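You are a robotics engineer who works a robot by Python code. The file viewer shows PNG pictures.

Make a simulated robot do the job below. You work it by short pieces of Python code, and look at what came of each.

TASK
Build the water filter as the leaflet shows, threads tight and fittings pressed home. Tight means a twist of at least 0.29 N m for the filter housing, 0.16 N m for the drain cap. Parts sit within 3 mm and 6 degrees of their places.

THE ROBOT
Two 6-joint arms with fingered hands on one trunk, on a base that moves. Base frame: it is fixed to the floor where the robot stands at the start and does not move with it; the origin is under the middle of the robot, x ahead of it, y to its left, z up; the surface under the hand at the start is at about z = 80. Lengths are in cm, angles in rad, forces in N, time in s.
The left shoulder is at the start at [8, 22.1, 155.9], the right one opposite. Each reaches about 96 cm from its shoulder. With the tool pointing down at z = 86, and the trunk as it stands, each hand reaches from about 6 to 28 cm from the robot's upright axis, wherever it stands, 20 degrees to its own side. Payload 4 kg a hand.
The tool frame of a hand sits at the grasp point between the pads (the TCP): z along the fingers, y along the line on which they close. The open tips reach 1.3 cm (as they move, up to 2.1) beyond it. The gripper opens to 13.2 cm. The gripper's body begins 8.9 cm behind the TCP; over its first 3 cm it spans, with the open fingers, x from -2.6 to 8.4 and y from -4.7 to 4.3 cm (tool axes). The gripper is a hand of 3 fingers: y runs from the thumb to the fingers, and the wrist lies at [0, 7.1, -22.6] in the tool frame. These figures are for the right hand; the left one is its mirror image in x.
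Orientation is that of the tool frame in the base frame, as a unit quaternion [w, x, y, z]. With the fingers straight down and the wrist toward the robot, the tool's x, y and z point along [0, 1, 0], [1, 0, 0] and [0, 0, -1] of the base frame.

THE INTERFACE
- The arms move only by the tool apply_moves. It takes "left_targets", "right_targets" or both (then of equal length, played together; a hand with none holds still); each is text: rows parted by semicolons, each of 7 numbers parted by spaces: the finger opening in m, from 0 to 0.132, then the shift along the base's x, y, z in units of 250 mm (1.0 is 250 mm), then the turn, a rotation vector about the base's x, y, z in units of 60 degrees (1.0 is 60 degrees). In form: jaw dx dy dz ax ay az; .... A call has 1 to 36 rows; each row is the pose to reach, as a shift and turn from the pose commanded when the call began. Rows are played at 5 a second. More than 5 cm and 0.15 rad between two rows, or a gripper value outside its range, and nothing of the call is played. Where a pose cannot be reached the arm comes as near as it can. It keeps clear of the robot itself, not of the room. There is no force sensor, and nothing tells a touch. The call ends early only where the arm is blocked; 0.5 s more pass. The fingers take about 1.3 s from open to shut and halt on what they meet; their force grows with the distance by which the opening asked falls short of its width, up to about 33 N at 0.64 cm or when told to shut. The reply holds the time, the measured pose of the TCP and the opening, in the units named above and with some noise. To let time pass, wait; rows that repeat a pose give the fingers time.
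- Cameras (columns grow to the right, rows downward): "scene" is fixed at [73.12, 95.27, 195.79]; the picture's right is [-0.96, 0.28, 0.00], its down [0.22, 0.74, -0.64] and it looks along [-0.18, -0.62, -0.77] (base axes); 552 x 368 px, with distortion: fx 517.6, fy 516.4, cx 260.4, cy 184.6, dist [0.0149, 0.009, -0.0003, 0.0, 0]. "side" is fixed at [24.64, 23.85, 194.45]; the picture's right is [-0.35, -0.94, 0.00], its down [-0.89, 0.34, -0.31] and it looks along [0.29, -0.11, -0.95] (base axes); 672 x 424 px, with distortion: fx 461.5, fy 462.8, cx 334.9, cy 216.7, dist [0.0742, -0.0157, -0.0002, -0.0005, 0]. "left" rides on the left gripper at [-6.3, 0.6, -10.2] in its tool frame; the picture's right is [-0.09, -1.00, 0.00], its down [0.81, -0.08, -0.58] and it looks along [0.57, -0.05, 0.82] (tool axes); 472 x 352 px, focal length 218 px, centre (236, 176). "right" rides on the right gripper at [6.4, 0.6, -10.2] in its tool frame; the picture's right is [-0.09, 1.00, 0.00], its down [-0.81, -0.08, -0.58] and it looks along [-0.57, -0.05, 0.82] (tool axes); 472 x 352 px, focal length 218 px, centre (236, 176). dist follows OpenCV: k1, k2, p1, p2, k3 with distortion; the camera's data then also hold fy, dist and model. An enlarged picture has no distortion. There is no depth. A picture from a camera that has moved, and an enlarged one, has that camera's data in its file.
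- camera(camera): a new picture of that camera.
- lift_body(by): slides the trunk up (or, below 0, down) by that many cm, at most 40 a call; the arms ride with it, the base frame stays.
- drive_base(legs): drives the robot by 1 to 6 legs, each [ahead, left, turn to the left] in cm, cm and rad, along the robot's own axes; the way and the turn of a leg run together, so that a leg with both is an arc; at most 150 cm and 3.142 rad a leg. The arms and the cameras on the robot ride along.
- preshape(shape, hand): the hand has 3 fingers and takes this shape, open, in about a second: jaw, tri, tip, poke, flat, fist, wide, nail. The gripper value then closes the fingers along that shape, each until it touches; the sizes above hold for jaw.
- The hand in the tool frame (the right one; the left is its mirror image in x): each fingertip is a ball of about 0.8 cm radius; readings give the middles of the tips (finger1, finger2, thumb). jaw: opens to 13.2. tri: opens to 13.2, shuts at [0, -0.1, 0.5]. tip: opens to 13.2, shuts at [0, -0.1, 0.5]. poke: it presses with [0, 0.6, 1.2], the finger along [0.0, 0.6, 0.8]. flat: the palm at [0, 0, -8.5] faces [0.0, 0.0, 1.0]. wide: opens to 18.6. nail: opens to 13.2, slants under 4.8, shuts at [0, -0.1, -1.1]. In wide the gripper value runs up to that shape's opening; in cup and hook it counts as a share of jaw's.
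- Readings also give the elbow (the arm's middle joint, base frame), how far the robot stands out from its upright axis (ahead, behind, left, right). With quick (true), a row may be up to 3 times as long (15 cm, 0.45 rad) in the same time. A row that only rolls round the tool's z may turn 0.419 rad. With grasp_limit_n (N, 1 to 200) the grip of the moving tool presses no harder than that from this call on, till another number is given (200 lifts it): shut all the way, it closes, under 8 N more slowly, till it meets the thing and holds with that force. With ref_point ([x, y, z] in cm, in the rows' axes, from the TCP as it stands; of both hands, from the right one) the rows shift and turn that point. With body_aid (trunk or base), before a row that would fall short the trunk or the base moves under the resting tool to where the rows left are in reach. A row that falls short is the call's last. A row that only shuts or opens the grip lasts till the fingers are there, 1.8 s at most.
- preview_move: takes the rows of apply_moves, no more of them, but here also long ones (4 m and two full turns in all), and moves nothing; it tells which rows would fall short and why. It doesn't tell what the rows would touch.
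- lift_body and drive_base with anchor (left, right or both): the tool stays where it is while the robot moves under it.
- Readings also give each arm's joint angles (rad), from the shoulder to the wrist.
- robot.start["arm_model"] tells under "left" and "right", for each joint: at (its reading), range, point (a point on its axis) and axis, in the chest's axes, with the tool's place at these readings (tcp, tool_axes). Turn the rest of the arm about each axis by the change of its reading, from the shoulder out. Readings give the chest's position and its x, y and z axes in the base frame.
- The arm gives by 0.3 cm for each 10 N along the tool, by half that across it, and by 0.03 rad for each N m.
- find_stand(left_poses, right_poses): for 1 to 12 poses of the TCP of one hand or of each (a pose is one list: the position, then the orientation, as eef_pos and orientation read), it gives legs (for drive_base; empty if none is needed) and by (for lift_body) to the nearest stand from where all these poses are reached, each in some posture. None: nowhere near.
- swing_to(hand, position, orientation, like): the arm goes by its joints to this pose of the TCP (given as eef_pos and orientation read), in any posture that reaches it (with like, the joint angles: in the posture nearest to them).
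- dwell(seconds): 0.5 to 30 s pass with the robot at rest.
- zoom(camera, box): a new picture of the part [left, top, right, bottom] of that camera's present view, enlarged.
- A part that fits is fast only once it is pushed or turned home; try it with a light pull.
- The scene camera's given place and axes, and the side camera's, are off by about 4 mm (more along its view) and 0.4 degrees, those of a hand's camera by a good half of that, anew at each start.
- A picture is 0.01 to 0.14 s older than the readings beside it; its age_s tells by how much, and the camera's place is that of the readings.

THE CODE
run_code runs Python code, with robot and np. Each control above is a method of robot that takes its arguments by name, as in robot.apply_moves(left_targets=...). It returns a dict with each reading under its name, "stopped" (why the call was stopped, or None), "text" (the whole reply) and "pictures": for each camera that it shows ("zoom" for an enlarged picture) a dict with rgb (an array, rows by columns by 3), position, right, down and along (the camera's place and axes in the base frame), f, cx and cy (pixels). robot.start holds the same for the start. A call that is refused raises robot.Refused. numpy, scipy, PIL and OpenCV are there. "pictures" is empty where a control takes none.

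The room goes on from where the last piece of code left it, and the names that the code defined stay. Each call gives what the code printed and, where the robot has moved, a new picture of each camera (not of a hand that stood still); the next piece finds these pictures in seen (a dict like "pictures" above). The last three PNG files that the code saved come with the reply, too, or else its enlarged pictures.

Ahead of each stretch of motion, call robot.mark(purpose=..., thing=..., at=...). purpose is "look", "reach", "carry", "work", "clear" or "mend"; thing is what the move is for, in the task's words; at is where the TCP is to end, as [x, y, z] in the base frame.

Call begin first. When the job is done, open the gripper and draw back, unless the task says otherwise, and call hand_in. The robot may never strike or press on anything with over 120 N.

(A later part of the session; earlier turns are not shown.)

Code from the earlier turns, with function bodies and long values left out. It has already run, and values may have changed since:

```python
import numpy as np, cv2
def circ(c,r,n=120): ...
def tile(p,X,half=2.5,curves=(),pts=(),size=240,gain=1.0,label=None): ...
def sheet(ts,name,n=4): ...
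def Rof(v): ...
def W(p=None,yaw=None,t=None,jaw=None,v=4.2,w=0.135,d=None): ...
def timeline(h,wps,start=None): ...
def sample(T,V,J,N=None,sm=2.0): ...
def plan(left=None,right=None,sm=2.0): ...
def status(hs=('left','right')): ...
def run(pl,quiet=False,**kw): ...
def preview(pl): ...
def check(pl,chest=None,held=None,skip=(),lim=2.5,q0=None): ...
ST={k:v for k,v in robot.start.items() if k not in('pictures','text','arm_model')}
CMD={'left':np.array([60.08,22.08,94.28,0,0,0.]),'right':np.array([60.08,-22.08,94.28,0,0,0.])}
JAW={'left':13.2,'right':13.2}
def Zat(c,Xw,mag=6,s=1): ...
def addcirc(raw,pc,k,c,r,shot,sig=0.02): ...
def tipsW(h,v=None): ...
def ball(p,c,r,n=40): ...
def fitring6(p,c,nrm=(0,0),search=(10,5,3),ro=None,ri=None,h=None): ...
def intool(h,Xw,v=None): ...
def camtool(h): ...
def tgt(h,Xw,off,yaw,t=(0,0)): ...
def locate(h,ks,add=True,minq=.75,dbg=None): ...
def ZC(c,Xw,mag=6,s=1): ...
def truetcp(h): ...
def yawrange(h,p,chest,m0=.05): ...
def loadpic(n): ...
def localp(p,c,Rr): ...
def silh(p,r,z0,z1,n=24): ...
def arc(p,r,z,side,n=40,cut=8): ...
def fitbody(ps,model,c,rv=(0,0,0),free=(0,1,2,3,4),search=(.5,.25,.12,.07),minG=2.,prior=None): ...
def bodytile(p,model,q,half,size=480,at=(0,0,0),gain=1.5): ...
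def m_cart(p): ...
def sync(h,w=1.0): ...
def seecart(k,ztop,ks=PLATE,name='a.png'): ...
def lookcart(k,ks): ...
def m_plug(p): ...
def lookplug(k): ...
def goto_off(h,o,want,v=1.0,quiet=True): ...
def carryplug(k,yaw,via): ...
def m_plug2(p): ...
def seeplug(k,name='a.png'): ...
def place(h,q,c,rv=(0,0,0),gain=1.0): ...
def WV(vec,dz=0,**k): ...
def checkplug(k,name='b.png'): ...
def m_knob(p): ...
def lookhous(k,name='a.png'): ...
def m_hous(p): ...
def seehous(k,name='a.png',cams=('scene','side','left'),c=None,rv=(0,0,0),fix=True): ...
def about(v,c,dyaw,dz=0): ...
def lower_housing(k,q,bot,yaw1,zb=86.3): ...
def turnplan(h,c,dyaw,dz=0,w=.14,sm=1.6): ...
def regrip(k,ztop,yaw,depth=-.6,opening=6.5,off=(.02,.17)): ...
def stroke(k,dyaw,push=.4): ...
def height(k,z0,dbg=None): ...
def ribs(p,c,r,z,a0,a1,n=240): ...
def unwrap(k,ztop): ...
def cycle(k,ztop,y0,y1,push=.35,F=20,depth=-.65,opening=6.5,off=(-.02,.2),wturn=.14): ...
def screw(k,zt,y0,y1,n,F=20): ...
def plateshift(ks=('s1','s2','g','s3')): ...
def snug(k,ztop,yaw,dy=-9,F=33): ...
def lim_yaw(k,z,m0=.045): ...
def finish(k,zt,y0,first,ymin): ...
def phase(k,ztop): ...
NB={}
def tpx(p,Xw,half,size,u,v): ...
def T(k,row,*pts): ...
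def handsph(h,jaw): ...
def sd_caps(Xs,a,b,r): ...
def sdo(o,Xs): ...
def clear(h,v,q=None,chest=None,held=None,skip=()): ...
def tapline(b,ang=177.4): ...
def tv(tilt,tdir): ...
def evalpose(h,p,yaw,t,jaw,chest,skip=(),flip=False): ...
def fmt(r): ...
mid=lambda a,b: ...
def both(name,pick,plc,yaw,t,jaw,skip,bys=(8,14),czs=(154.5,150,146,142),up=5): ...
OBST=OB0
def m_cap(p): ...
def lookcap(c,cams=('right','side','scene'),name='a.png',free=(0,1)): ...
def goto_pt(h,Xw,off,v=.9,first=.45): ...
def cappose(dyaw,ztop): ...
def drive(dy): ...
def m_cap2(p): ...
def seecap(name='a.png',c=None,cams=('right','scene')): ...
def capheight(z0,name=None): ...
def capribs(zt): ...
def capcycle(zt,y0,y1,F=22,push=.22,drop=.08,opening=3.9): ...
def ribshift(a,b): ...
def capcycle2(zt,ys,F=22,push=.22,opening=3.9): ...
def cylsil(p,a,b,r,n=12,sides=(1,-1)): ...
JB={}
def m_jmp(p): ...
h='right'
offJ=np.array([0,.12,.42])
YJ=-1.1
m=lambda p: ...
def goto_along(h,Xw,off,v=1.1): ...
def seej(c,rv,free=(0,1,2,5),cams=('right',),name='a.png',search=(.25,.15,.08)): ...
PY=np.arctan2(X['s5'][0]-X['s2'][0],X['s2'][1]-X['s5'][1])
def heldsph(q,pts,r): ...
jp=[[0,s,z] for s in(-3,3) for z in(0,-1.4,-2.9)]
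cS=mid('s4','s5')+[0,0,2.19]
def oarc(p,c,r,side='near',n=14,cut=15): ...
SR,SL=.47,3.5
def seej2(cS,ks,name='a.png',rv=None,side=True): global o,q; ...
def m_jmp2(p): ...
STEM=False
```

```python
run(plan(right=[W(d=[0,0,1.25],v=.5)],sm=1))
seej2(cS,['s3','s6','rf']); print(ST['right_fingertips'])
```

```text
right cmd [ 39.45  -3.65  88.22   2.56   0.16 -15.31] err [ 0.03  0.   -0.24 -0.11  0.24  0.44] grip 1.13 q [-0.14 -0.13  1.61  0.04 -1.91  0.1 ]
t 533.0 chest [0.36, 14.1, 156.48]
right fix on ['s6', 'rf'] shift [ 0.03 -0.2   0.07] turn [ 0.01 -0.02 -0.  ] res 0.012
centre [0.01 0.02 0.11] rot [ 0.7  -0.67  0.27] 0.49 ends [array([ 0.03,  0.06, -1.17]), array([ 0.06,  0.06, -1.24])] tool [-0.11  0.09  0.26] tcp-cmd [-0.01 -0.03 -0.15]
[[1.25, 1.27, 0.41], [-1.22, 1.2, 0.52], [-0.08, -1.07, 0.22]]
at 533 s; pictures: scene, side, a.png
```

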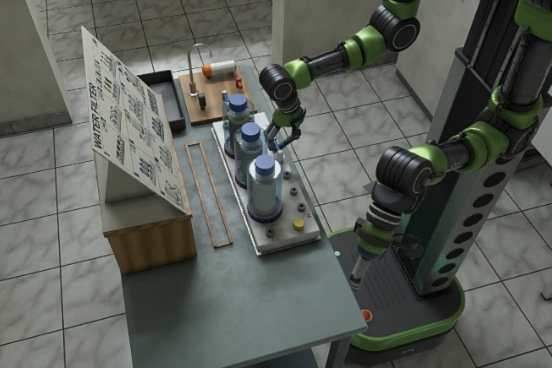

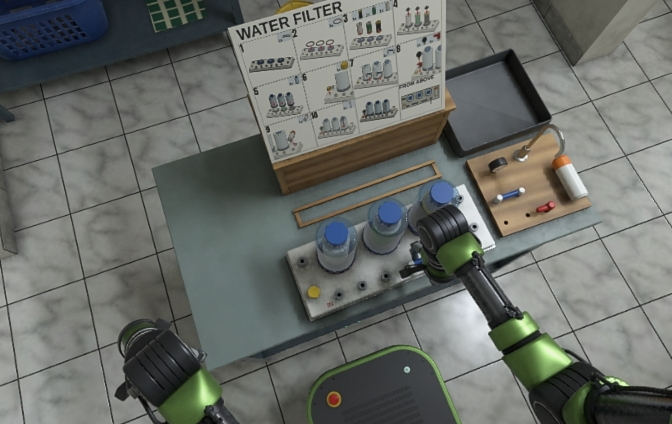

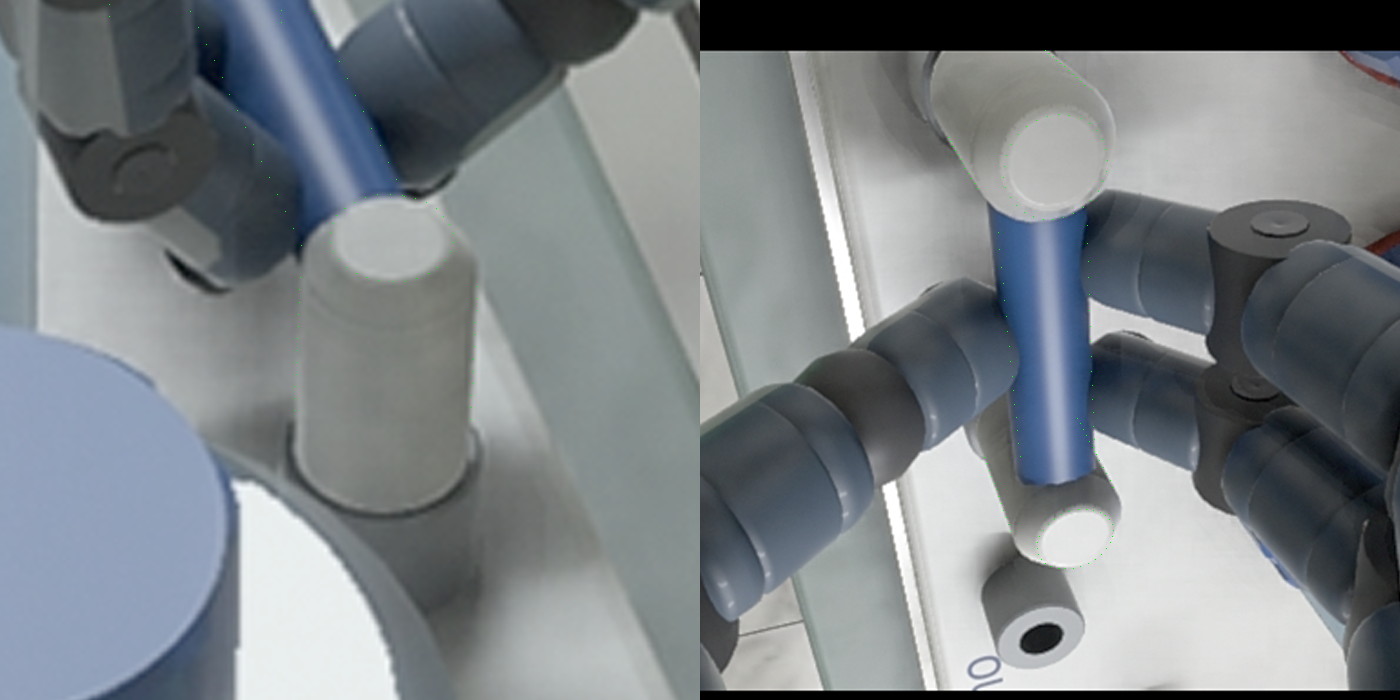

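```python
OBST['J45']=('line',[mid('s4','s5')+[0,y,2.25] for y in(3,-3)],.92)
TJ=tv(27,180); c0=CMD[h].copy(); c0[2]-=.12
pg=tgt(h,JB['j1'][:3],offJ,YJ,TJ); zt=Rof([0,0,0,YJ,*TJ])[:,2]; ph=pg-zt*3.8
st=np.r_[c0,2.4]
wps=[W(c0[:3]+[-.7,0,2.6],2,tv(21,180),v=2),W([38.3,-8,92],1,tv(26,180)),W([40.5,-21,92],YJ,TJ),W(ph+[-1,1.5,1.3],v=3.5),W(ph,v=2)]
pl={h:sample(*timeline(h,wps,st))}; check(pl); preview(pl)
```

```text
right rows 12 ikerr 0.00 margin 0.11 (row 0 joint 4) maxdq 0.15 qend [ 0.62  0.12  1.3  -0.12 -1.62 -0.6 ] {'s4': (2.2, 0, 20), 's5': (2.4, 0, 20), 'j1': (2.2, 11, 20), 'J45': (0.1, 0, 0)}
arm-arm 26.4
every row is in reach
right fingertips at the last pose, as now bent (base frame): [[47.1, -31.0, 88.1], [47.1, -33.4, 88.0], [44.9, -32.2, 87.2]]
at 533 s; pictures: scene, side
```

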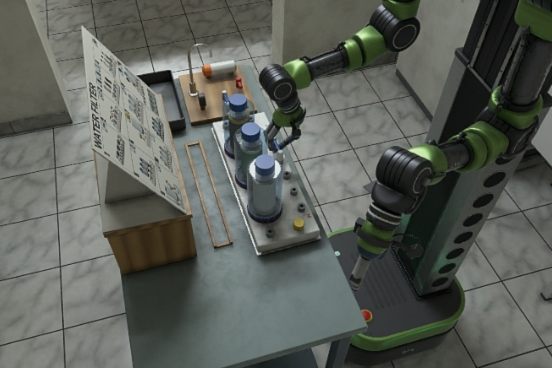

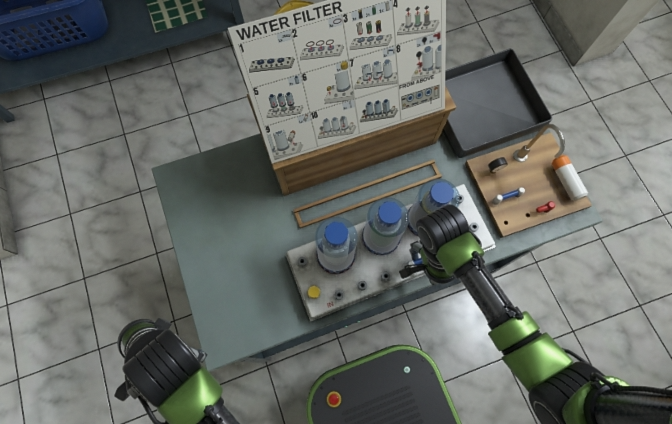

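```python
print([round(clear(h,v)[0]['J45'][0],2) for v in pl[h][:6]])
assert min(clear(h,v)[0]['J45'][0] for v in pl[h][:6])>0
robot.mark(purpose='clear',thing='jumper link',at=list(np.round(c0[:3]+[-.7,0,2.6],1)))
run({h:np.array([st])},quiet=True)
robot.mark(purpose='reach',thing='second jumper link',at=list(np.round(pg,1)))
run(pl)
q,o=seej(JB['j1'][:3],JB['j1'][3:]); qj=q
c=cS.copy(); ps=[ZC('scene',c),ZC('side',c)]; qs,s=fitbody(ps,m_jmp2,c,rv=(0,0,PY),free=(0,1,2,3,4,5),search=(.2,.12,.08,.05)); print('seated',qs[:3]-cS,np.degrees(qs[3:]-[0,0,PY]),s)
sheet([bodytile(p,m_jmp2,qs,5,size=600,at=(0,0,-1)) for p in ps],'b.png',2)
```

```text
[np.float64(0.13), np.float64(0.76), np.float64(1.73), np.float64(3.2), np.float64(6.1), np.float64(9.71)]
right cmd [ 45.81 -32.12  87.88  -1.1   -0.   -27.  ] err [ 0.07 -0.02  0.1  -0.07  0.22  0.18] grip 2.34 q [ 0.62  0.12  1.32 -0.12 -1.63 -0.6 ]
t 538.2 chest [0.24, 14.06, 156.5]
jumper [ 47.83 -32.11  84.18] [ 0.    0.   -1.04] 0.76 in tool [0.13 0.08 4.22] tcp-cmd [ 0.03 -0.12  0.02]
seated [0.01 0.   0.12] [ 0.44 -0.41  0.4 ] 0.75
at 538 s; pictures: scene, right, side, a.png, b.png
```

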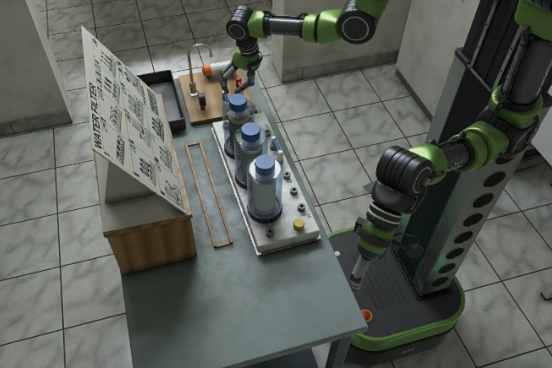

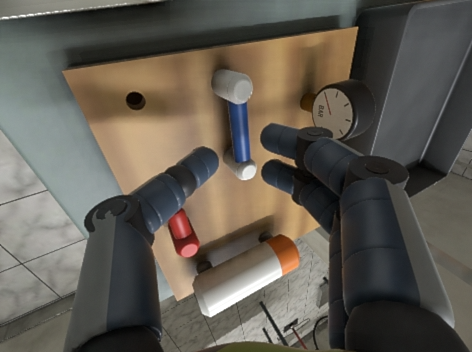

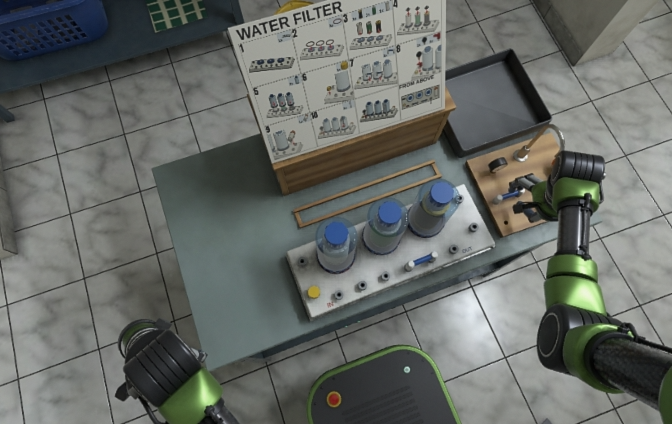

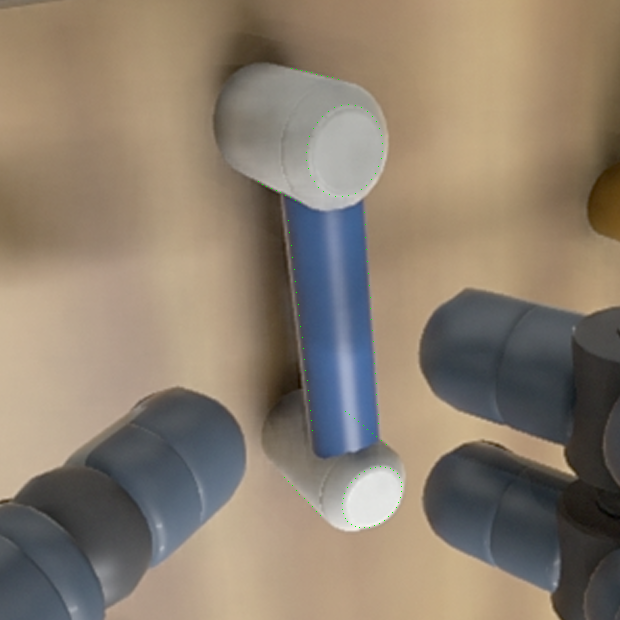

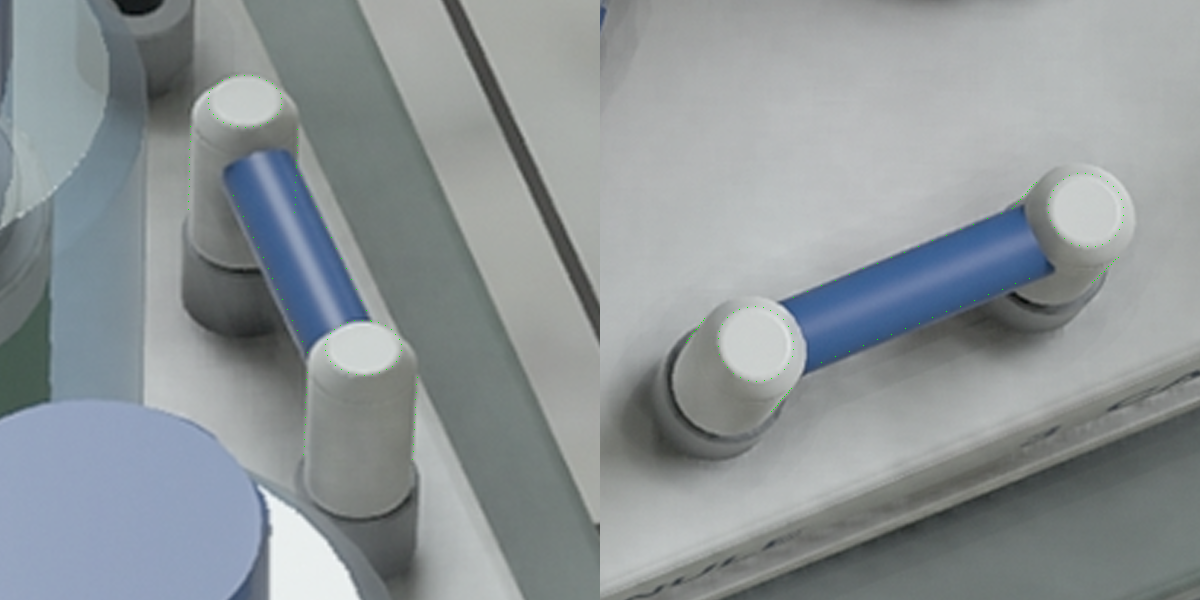

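```python
offJ=np.array([0,.03,.48])
goto_along(h,qj[:3],offJ)
q,o=seej(JB['j1'][:3],JB['j1'][3:],name='b.png')
d=Rof(CMD[h])@np.clip(o-offJ,-.2,.2); v=CMD[h].copy(); v[:3]+=d; print(d)
run({h:np.array([np.r_[v,JAW[h]],np.r_[v,0]])},quiet=True,grasp_limit_n=28)
q,o=seej(JB['j1'][:3],JB['j1'][3:],free=(0,1,2,3,4,5)); status(); print(ST['right_fingertips'])
```

```text
jumper [ 47.8  -32.1   84.25] [ 0.    0.   -1.12] 0.74 in tool [-0.03  0.11  0.46] tcp-cmd [-0.07 -0.08  0.04]
[ 0.07 -0.03  0.05]
jumper [ 47.78 -32.1   84.34] [ 1.46 -4.38 -0.83] 0.69 in tool [-0.01  0.12  0.26] tcp-cmd [-0.07 -0.07 -0.11]
left cmd [  38.07   50.11  106.   -139.1     0.      0.  ] err [-0.06 -0.16 -0.2  -0.19  0.    0.  ] grip 7.24 q [ 0.36 -0.29  2.23 -0.23 -1.28 -2.8 ]
right cmd [ 47.62 -32.02  84.63  -1.1   -0.   -27.  ] err [-0.05  0.06 -0.04 -0.07  0.14  0.26] grip 1.02 q [ 0.59  0.19  1.12 -0.12 -1.51 -0.56]
t 541.2 chest [0.22, 14.03, 156.5]
[[1.24, 1.31, 0.5], [-1.21, 1.34, 0.51], [-0.03, -1.03, 0.27]]
at 541 s; pictures: scene, right, side, b.png, a.png
```

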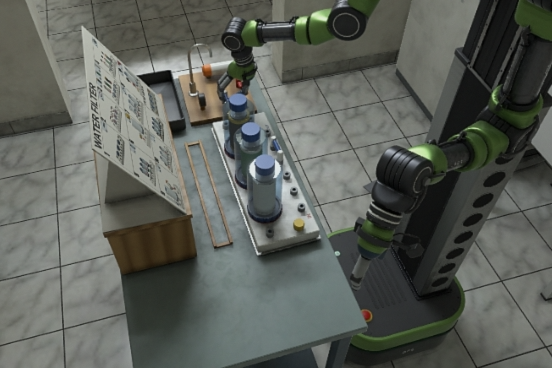

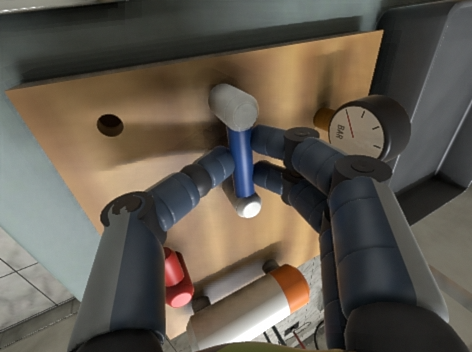

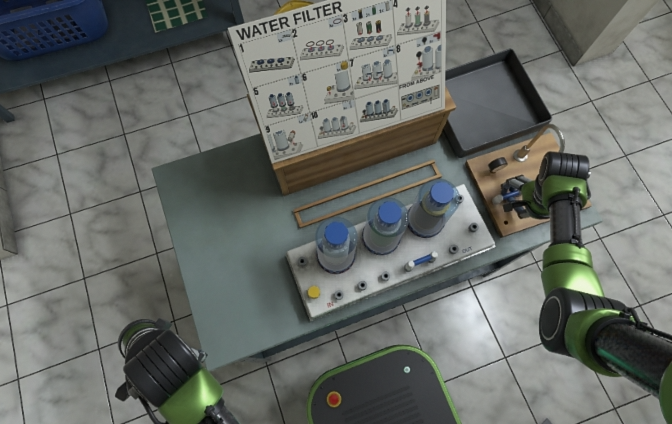

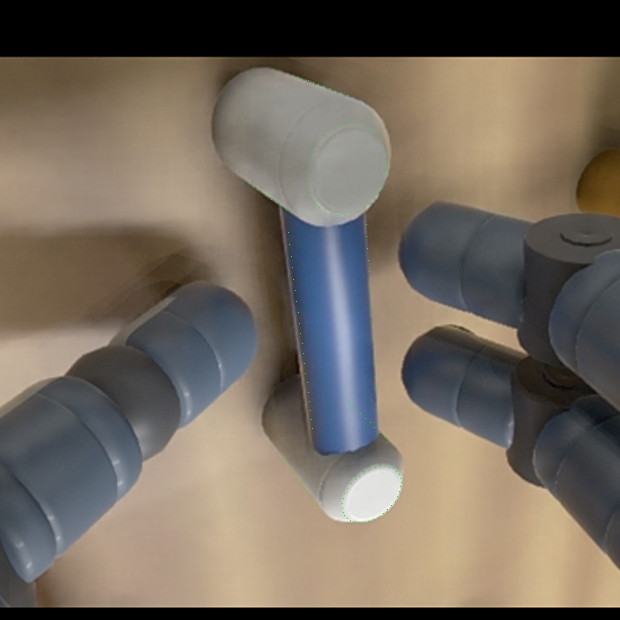

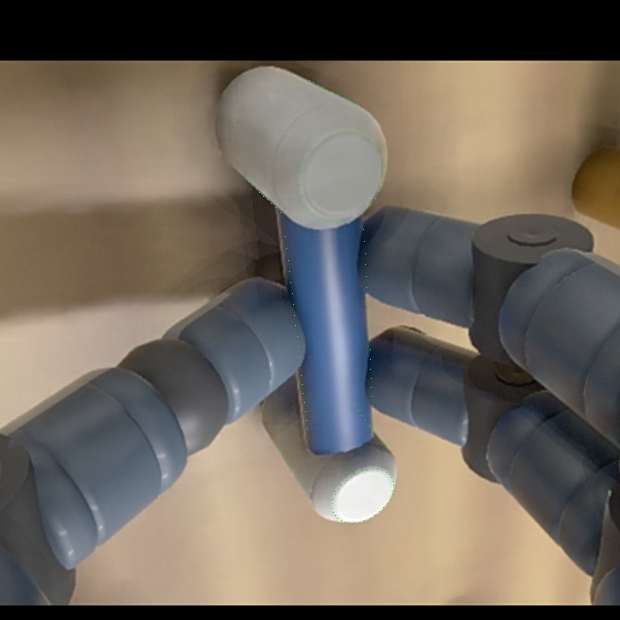

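```python
OBST.pop('j1',None)
cS=mid('s2','s3')+[0,0,2.19]
HJ=heldsph(q,jp,np.array([.9,.9,.5]*2))
qq=q.copy(); qq[:3]-=truetcp(h)-CMD[h][:3]
v1=place(h,qq,qq[:3]+[.08,0,.8],(0,0,-.019),gain=.7)
qe=qq.copy(); qe[3:]=np.radians([.7,-7,-1.2]); vh=place(h,qe,cS+[0,0,2.3],(0,0,PY)); print(vh)
wps=[WV(v1,v=.7),WV(v1,1.5,v=1.0),WV(v1,4.0,v=2),W([41.5,-25,91.8],0,tv(27,180),v=3.5),W([36,-13,92],1,tv(28,180)),W([35.8,2,92],2,tv(27,180)),W(vh[:3]+[-1.2,-.6,.9],vh[3],vh[4:6]+[0,-2],v=3),WV(vh,v=1.5)]
pl=plan(right=wps); check(pl,held=HJ); preview(pl); print(np.round(pl[h],1))
```

```text
[ 39.16   8.16  90.25   1.38   0.23 -20.  ]
right rows 19 ikerr 0.00 margin 0.16 (row 18 joint 4) maxdq 0.17 qend [-0.49 -0.09  1.62  0.16 -1.85  0.49] {'table': (1.1, 0, 40), 'board': (-0.9, 0, 40), 's2': (1.1, 18, 43), 's3': (1.0, 18, 40), 'J45': (1.7, 14, 40)}
arm-arm 25.5
every row is in reach
right fingertips at the last pose, as now bent (base frame): [[40.5, 9.3, 90.2], [40.6, 6.9, 90.2], [38.2, 8.1, 89.6]]
[[ 47.6 -32.   84.7  -1.1  -0.2 -26.5   0. ]
 [ 47.7 -32.   85.3  -1.1  -0.7 -24.8   0. ]
 [ 47.7 -32.   86.2  -1.   -1.  -23.9   0. ]
 [ 47.7 -32.   87.5  -1.   -1.  -23.9   0. ]
 [ 47.3 -31.6  89.1  -1.   -0.9 -24.1   0. ]
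 [ 45.6 -29.7  90.2  -0.7  -0.7 -24.9   0. ]
 [ 43.5 -27.2  91.1  -0.3  -0.3 -26.    0. ]
 [ 41.4 -24.4  91.7   0.   -0.1 -26.9   0. ]
 [ 39.6 -20.9  91.9   0.3  -0.  -27.3   0. ]
 [ 37.9 -17.2  91.9   0.7  -0.  -27.7   0. ]
 [ 36.4 -13.4  92.    1.   -0.  -27.9   0. ]
 [ 36.   -9.4  92.    1.2  -0.  -27.8   0. ]
 [ 35.9  -5.3  92.    1.5  -0.  -27.5   0. ]
 [ 35.8  -1.3  92.    1.8   0.  -27.2   0. ]
 [ 36.1   2.4  91.9   1.9   0.  -26.3   0. ]
 [ 37.1   5.2  91.5   1.6   0.1 -24.1   0. ]
 [ 38.1   7.3  91.    1.4   0.2 -21.8   0. ]
 [ 39.    8.1  90.4   1.4   0.2 -20.3   0. ]
 [ 39.2   8.2  90.2   1.4   0.2 -20.    0. ]]
at 541 s; pictures: scene, side
```

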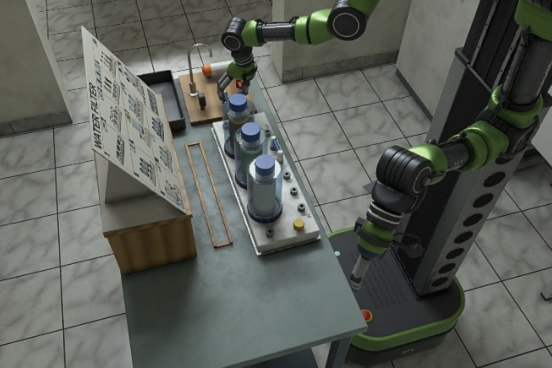

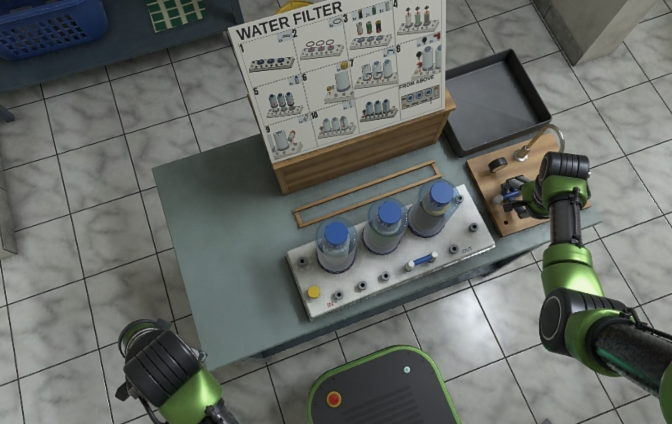

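```python
robot.mark(purpose='carry',thing='second jumper link',at=list(np.round(vh[:3]-[0,0,2.2],1)))
run(pl); STEM=True
seej2(cS,['s1','s6','rf','g'])
```

```text
right cmd [ 39.16   8.16  90.25   1.38   0.23 -20.  ] err [ 0.05  0.14 -0.2  -0.23  0.14  0.12] grip 1.02 q [-0.49 -0.1   1.63  0.16 -1.85  0.49]
t 546.1 chest [0.2, 14.11, 156.49]
right fix on ['rf'] shift [-0.03 -0.01  0.01] turn [-0.02 -0.01  0.01] res 0.000
centre [ 0.04 -0.17  2.02] rot [ 1.61 -3.06 -0.54] 0.47 ends [array([ 0.25, -0.07,  0.8 ]), array([ 0.2 , -0.07,  0.64])] tool [-0.17  0.08  0.36] tcp-cmd [ 0.05 -0.   -0.17]
at 546 s; pictures: scene, right, side, a.png
```

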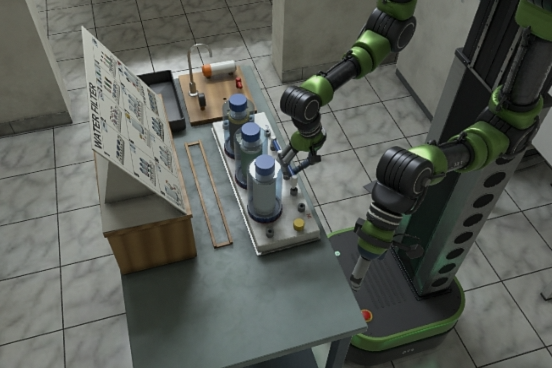

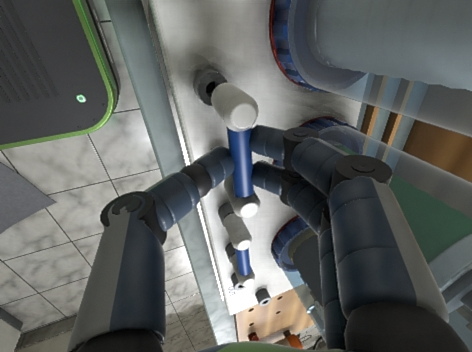

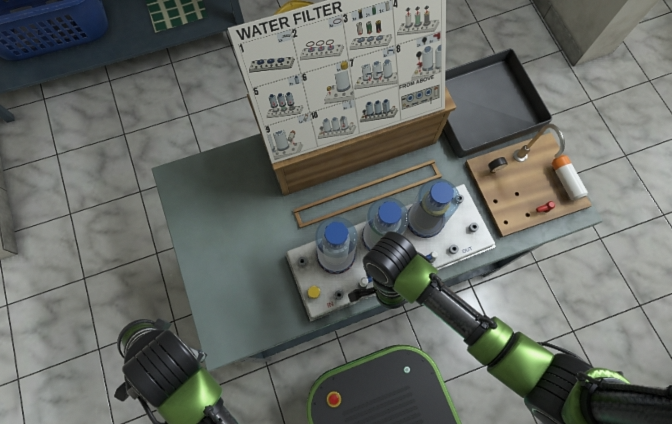

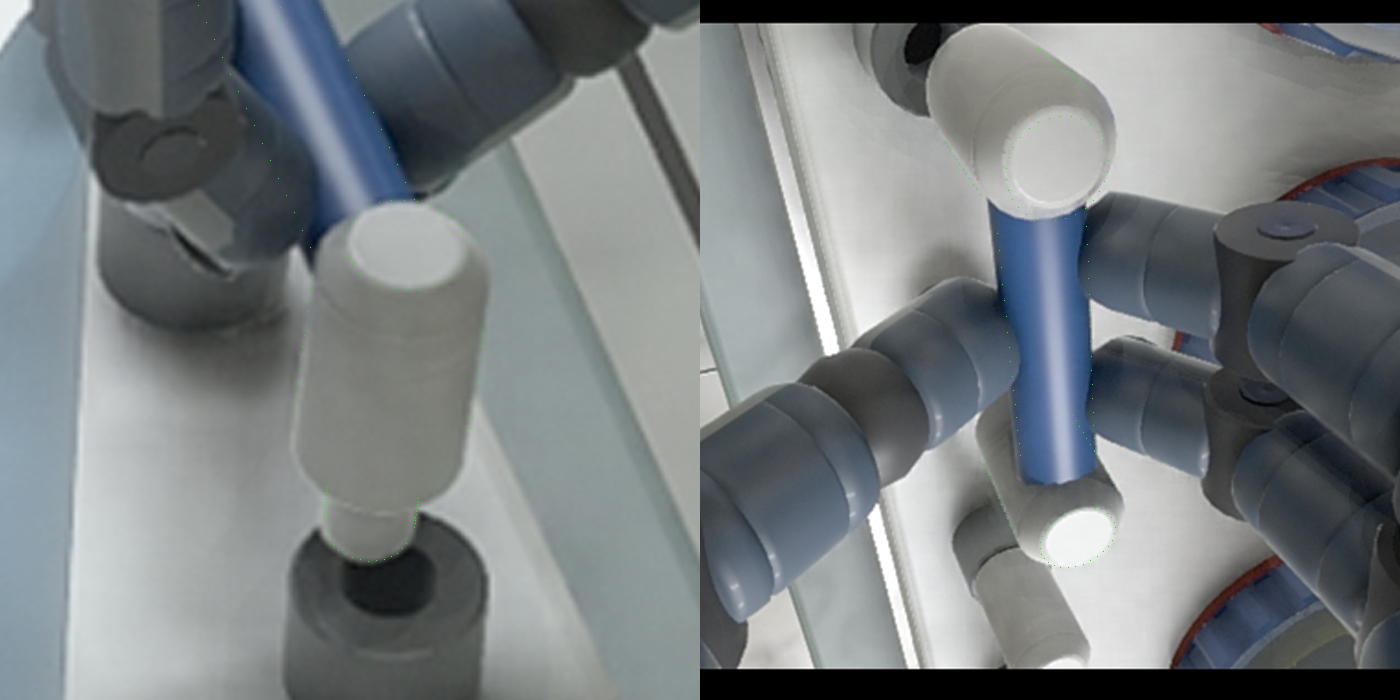

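```python
RVJ=np.radians([.5,-.2,.25])+[0,0,PY]
v=place(h,q,cS+[0,-.02,1.65],RVJ); run(plan(right=[WV(v,.15,v=.6,w=.05),WV(v,v=.5)],sm=1))
seej2(cS,['s1','s6','rf'])
```

```text
right cmd [ 39.14   8.31  89.88   2.37  -0.62 -17.16] err [ 0.12 -0.15  0.03 -0.08  0.07  0.15] grip 1.01 q [-0.49 -0.07  1.59  0.16 -1.9   0.48]
t 547.0 chest [0.23, 14.12, 156.49]
right fix on ['rf'] shift [-0.02  0.01 -0.04] turn [ 0.03 -0.02  0.01] res 0.001
centre [-0.   -0.08  1.84] rot [-0.4  -1.96 -0.39] 0.5 ends [array([ 0.14, -0.1 ,  0.51]), array([ 0.1 , -0.1 ,  0.56])] tool [-0.14  0.07  0.3 ] tcp-cmd [ 0.06 -0.09 -0.03]
at 547 s; pictures: scene, side, a.png
```

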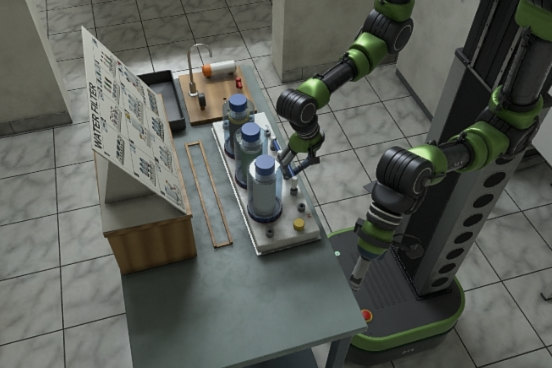

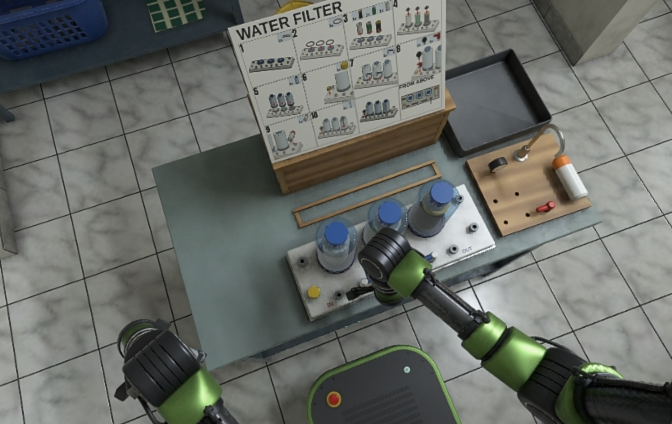

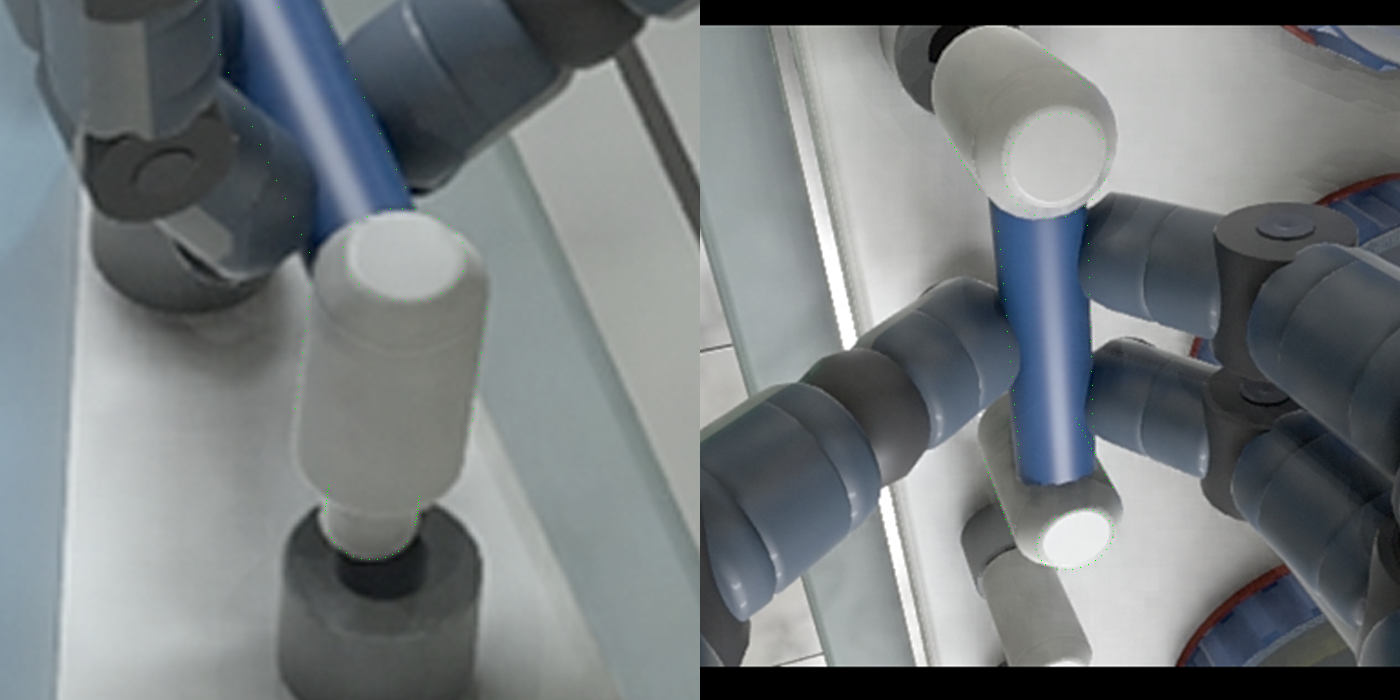

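```python
robot.mark(purpose='work',thing='second jumper link',at=list(np.round(CMD[h][:3]-[0,0,1.75],1)))
v=place(h,q,cS+[-.05,-.02,1.55],RVJ+np.radians([-.4,0,0])); run(plan(right=[WV(v,v=.45,w=.05),WV(v,-.75,v=.4)],sm=1)); STEM=False
seej2(cS,['s1','s6','rf'])
```

```text
right cmd [ 39.1    8.36  88.85   2.95   0.03 -15.4 ] err [ 0.04 -0.03  0.02 -0.17  0.01  0.13] grip 1.02 q [-0.48 -0.04  1.54  0.18 -1.89  0.46]
t 548.4 chest [0.21, 14.11, 156.49]
right fix on ['rf'] shift [ 0.02  0.02 -0.04] turn [ 0.05  0.   -0.01] res 0.001
centre [-0.11  0.08  0.87] rot [ 0.48 -3.04 -0.31] 0.44 ends [array([ 0.09,  0.11, -0.41]), array([ 0.06,  0.11, -0.46])] tool [-0.12  0.03  0.27] tcp-cmd [ 0.05 -0.01  0.02]
at 548 s; pictures: scene, right, side, a.png
```

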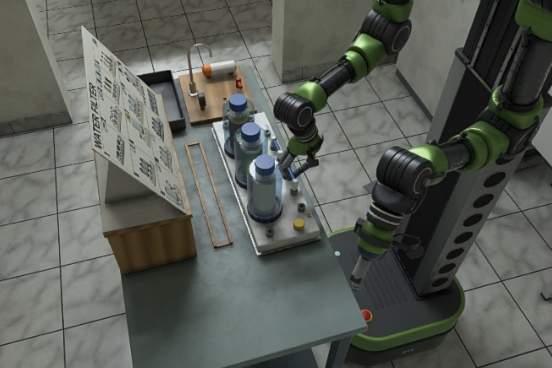

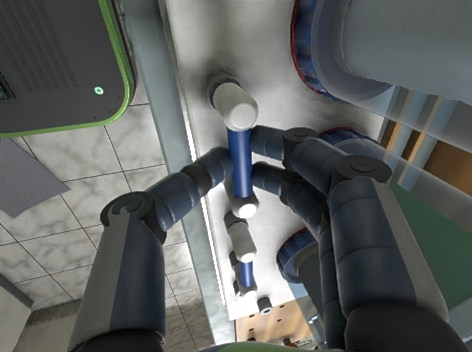

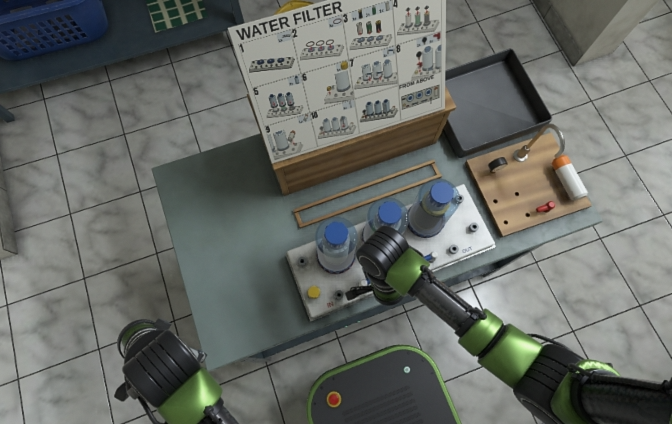

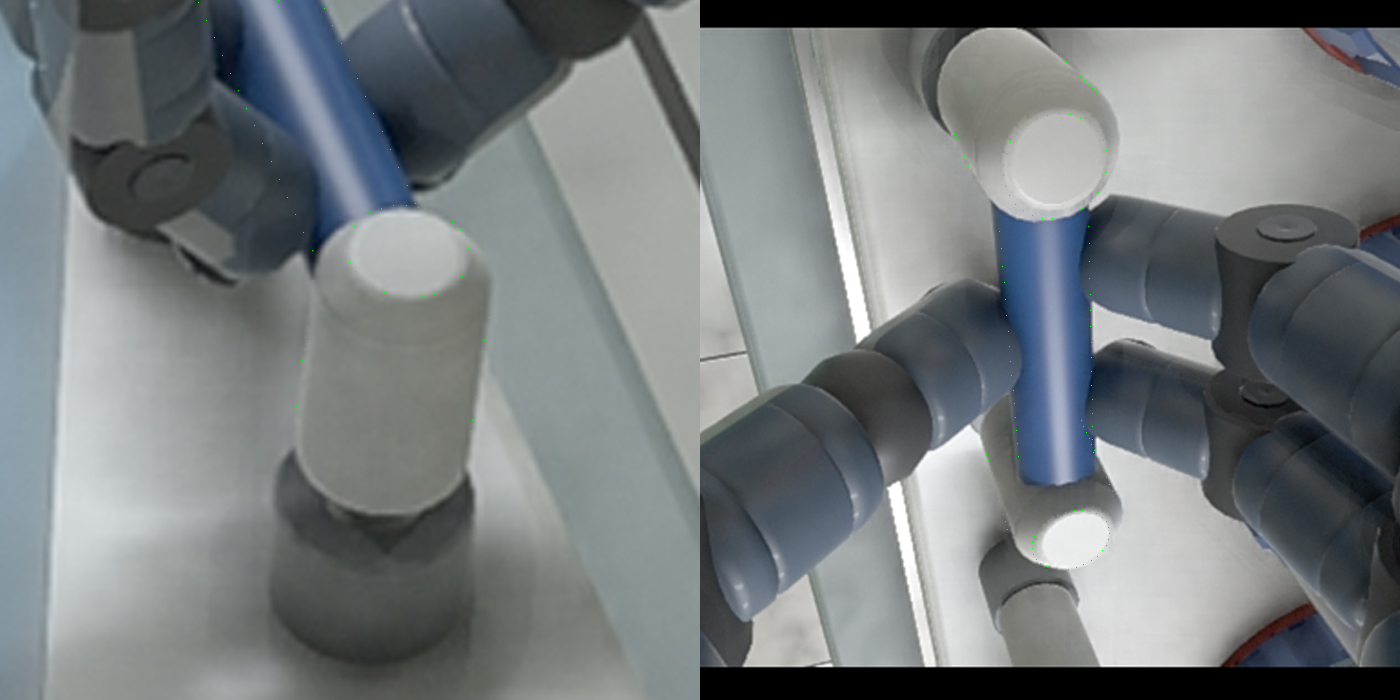

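```python
run(plan(right=[W(d=[.1,-.06,-.4],v=.35),W(d=[0,0,-1.2],v=.4)],sm=1))
seej2(cS,['s1','s6','rf']); print(ST['right_fingertips'])
```

```text
right cmd [ 39.2    8.3   87.25   2.95   0.03 -15.4 ] err [ 0.06 -0.03  0.72 -0.17  0.1   0.05] grip 1.1 q [-0.48 -0.04  1.5   0.17 -1.86  0.45]
t 549.9 chest [-0.03, 14.08, 156.48]
right fix on ['rf'] shift [0.07 0.01 0.  ] turn [ 0.02  0.04 -0.03] res 0.001
centre [ 0.   -0.02  0.07] rot [ 0.72 -0.9   0.05] 0.48 ends [array([ 0.06,  0.02, -1.2 ]), array([ 0.06,  0.02, -1.28])] tool [-0.16  0.13  0.2 ] tcp-cmd [-0.02 -0.02  0.73]
[[1.2, 1.31, 0.4], [-1.21, 1.24, 0.39], [-0.03, -1.03, 0.27]]
at 550 s; pictures: scene, right, side, a.png
```

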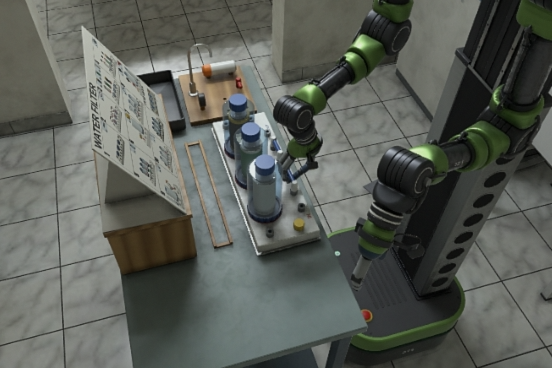

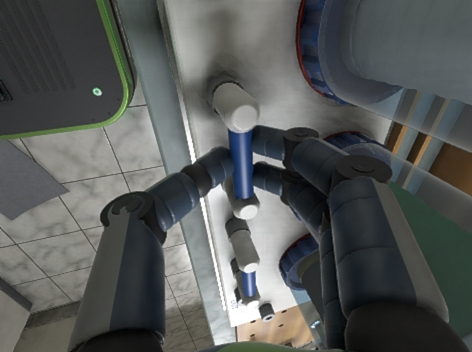

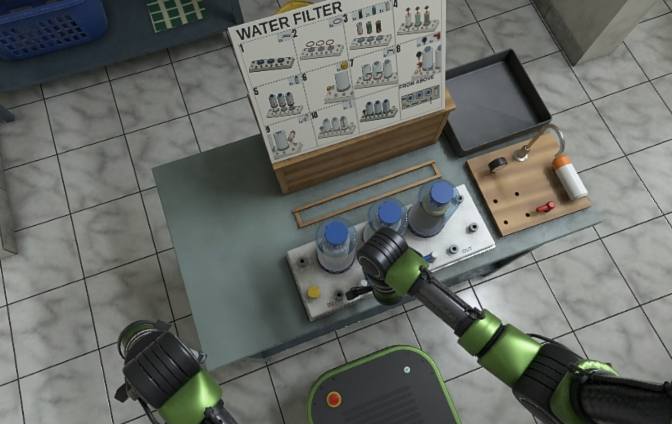

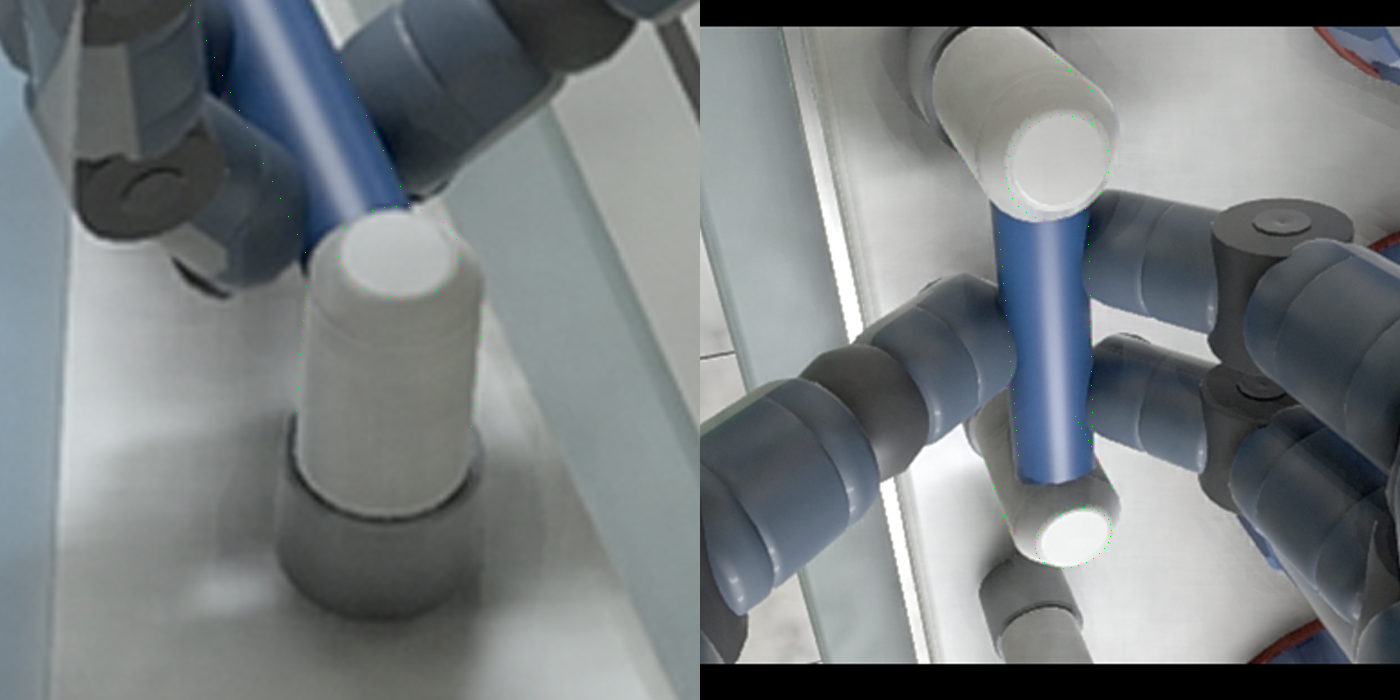

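```python
run(plan(right=[W(d=[0,0,1.05],v=.5)],sm=1))
seej2(cS,['s1','s6','rf'],name='b.png')
OBST['J23']=('line',[mid('s2','s3')+[0,y,2.25] for y in(3,-3)],.92)
c=np.array([55.85,-32.2,85.0]); GP=[ZC('side',c),ZC('scene',c)]+[NB['gauge'][2]]
sheet([tile(p,c,4.5,size=620,gain=1.6) for p in GP],'a.png',3)
```

```text
right cmd [ 39.2    8.3   88.3    2.95   0.03 -15.4 ] err [-0.01  0.01 -0.18 -0.17 -0.07  0.37] grip 1.06 q [-0.48 -0.04  1.51  0.17 -1.87  0.46]
t 550.9 chest [0.28, 14.26, 156.4]
right fix on ['rf'] shift [ 0.04  0.01 -0.01] turn [ 0.02  0.02 -0.02] res 0.001
centre [-0.   -0.01  0.1 ] rot [ 0.91 -0.45 -0.09] 0.49 ends [array([ 0.03,  0.05, -1.16]), array([ 0.02,  0.05, -1.26])] tool [-0.11  0.07  0.32] tcp-cmd [ 0.01 -0.05 -0.17]
at 551 s; pictures: scene, side, b.png, a.png
```

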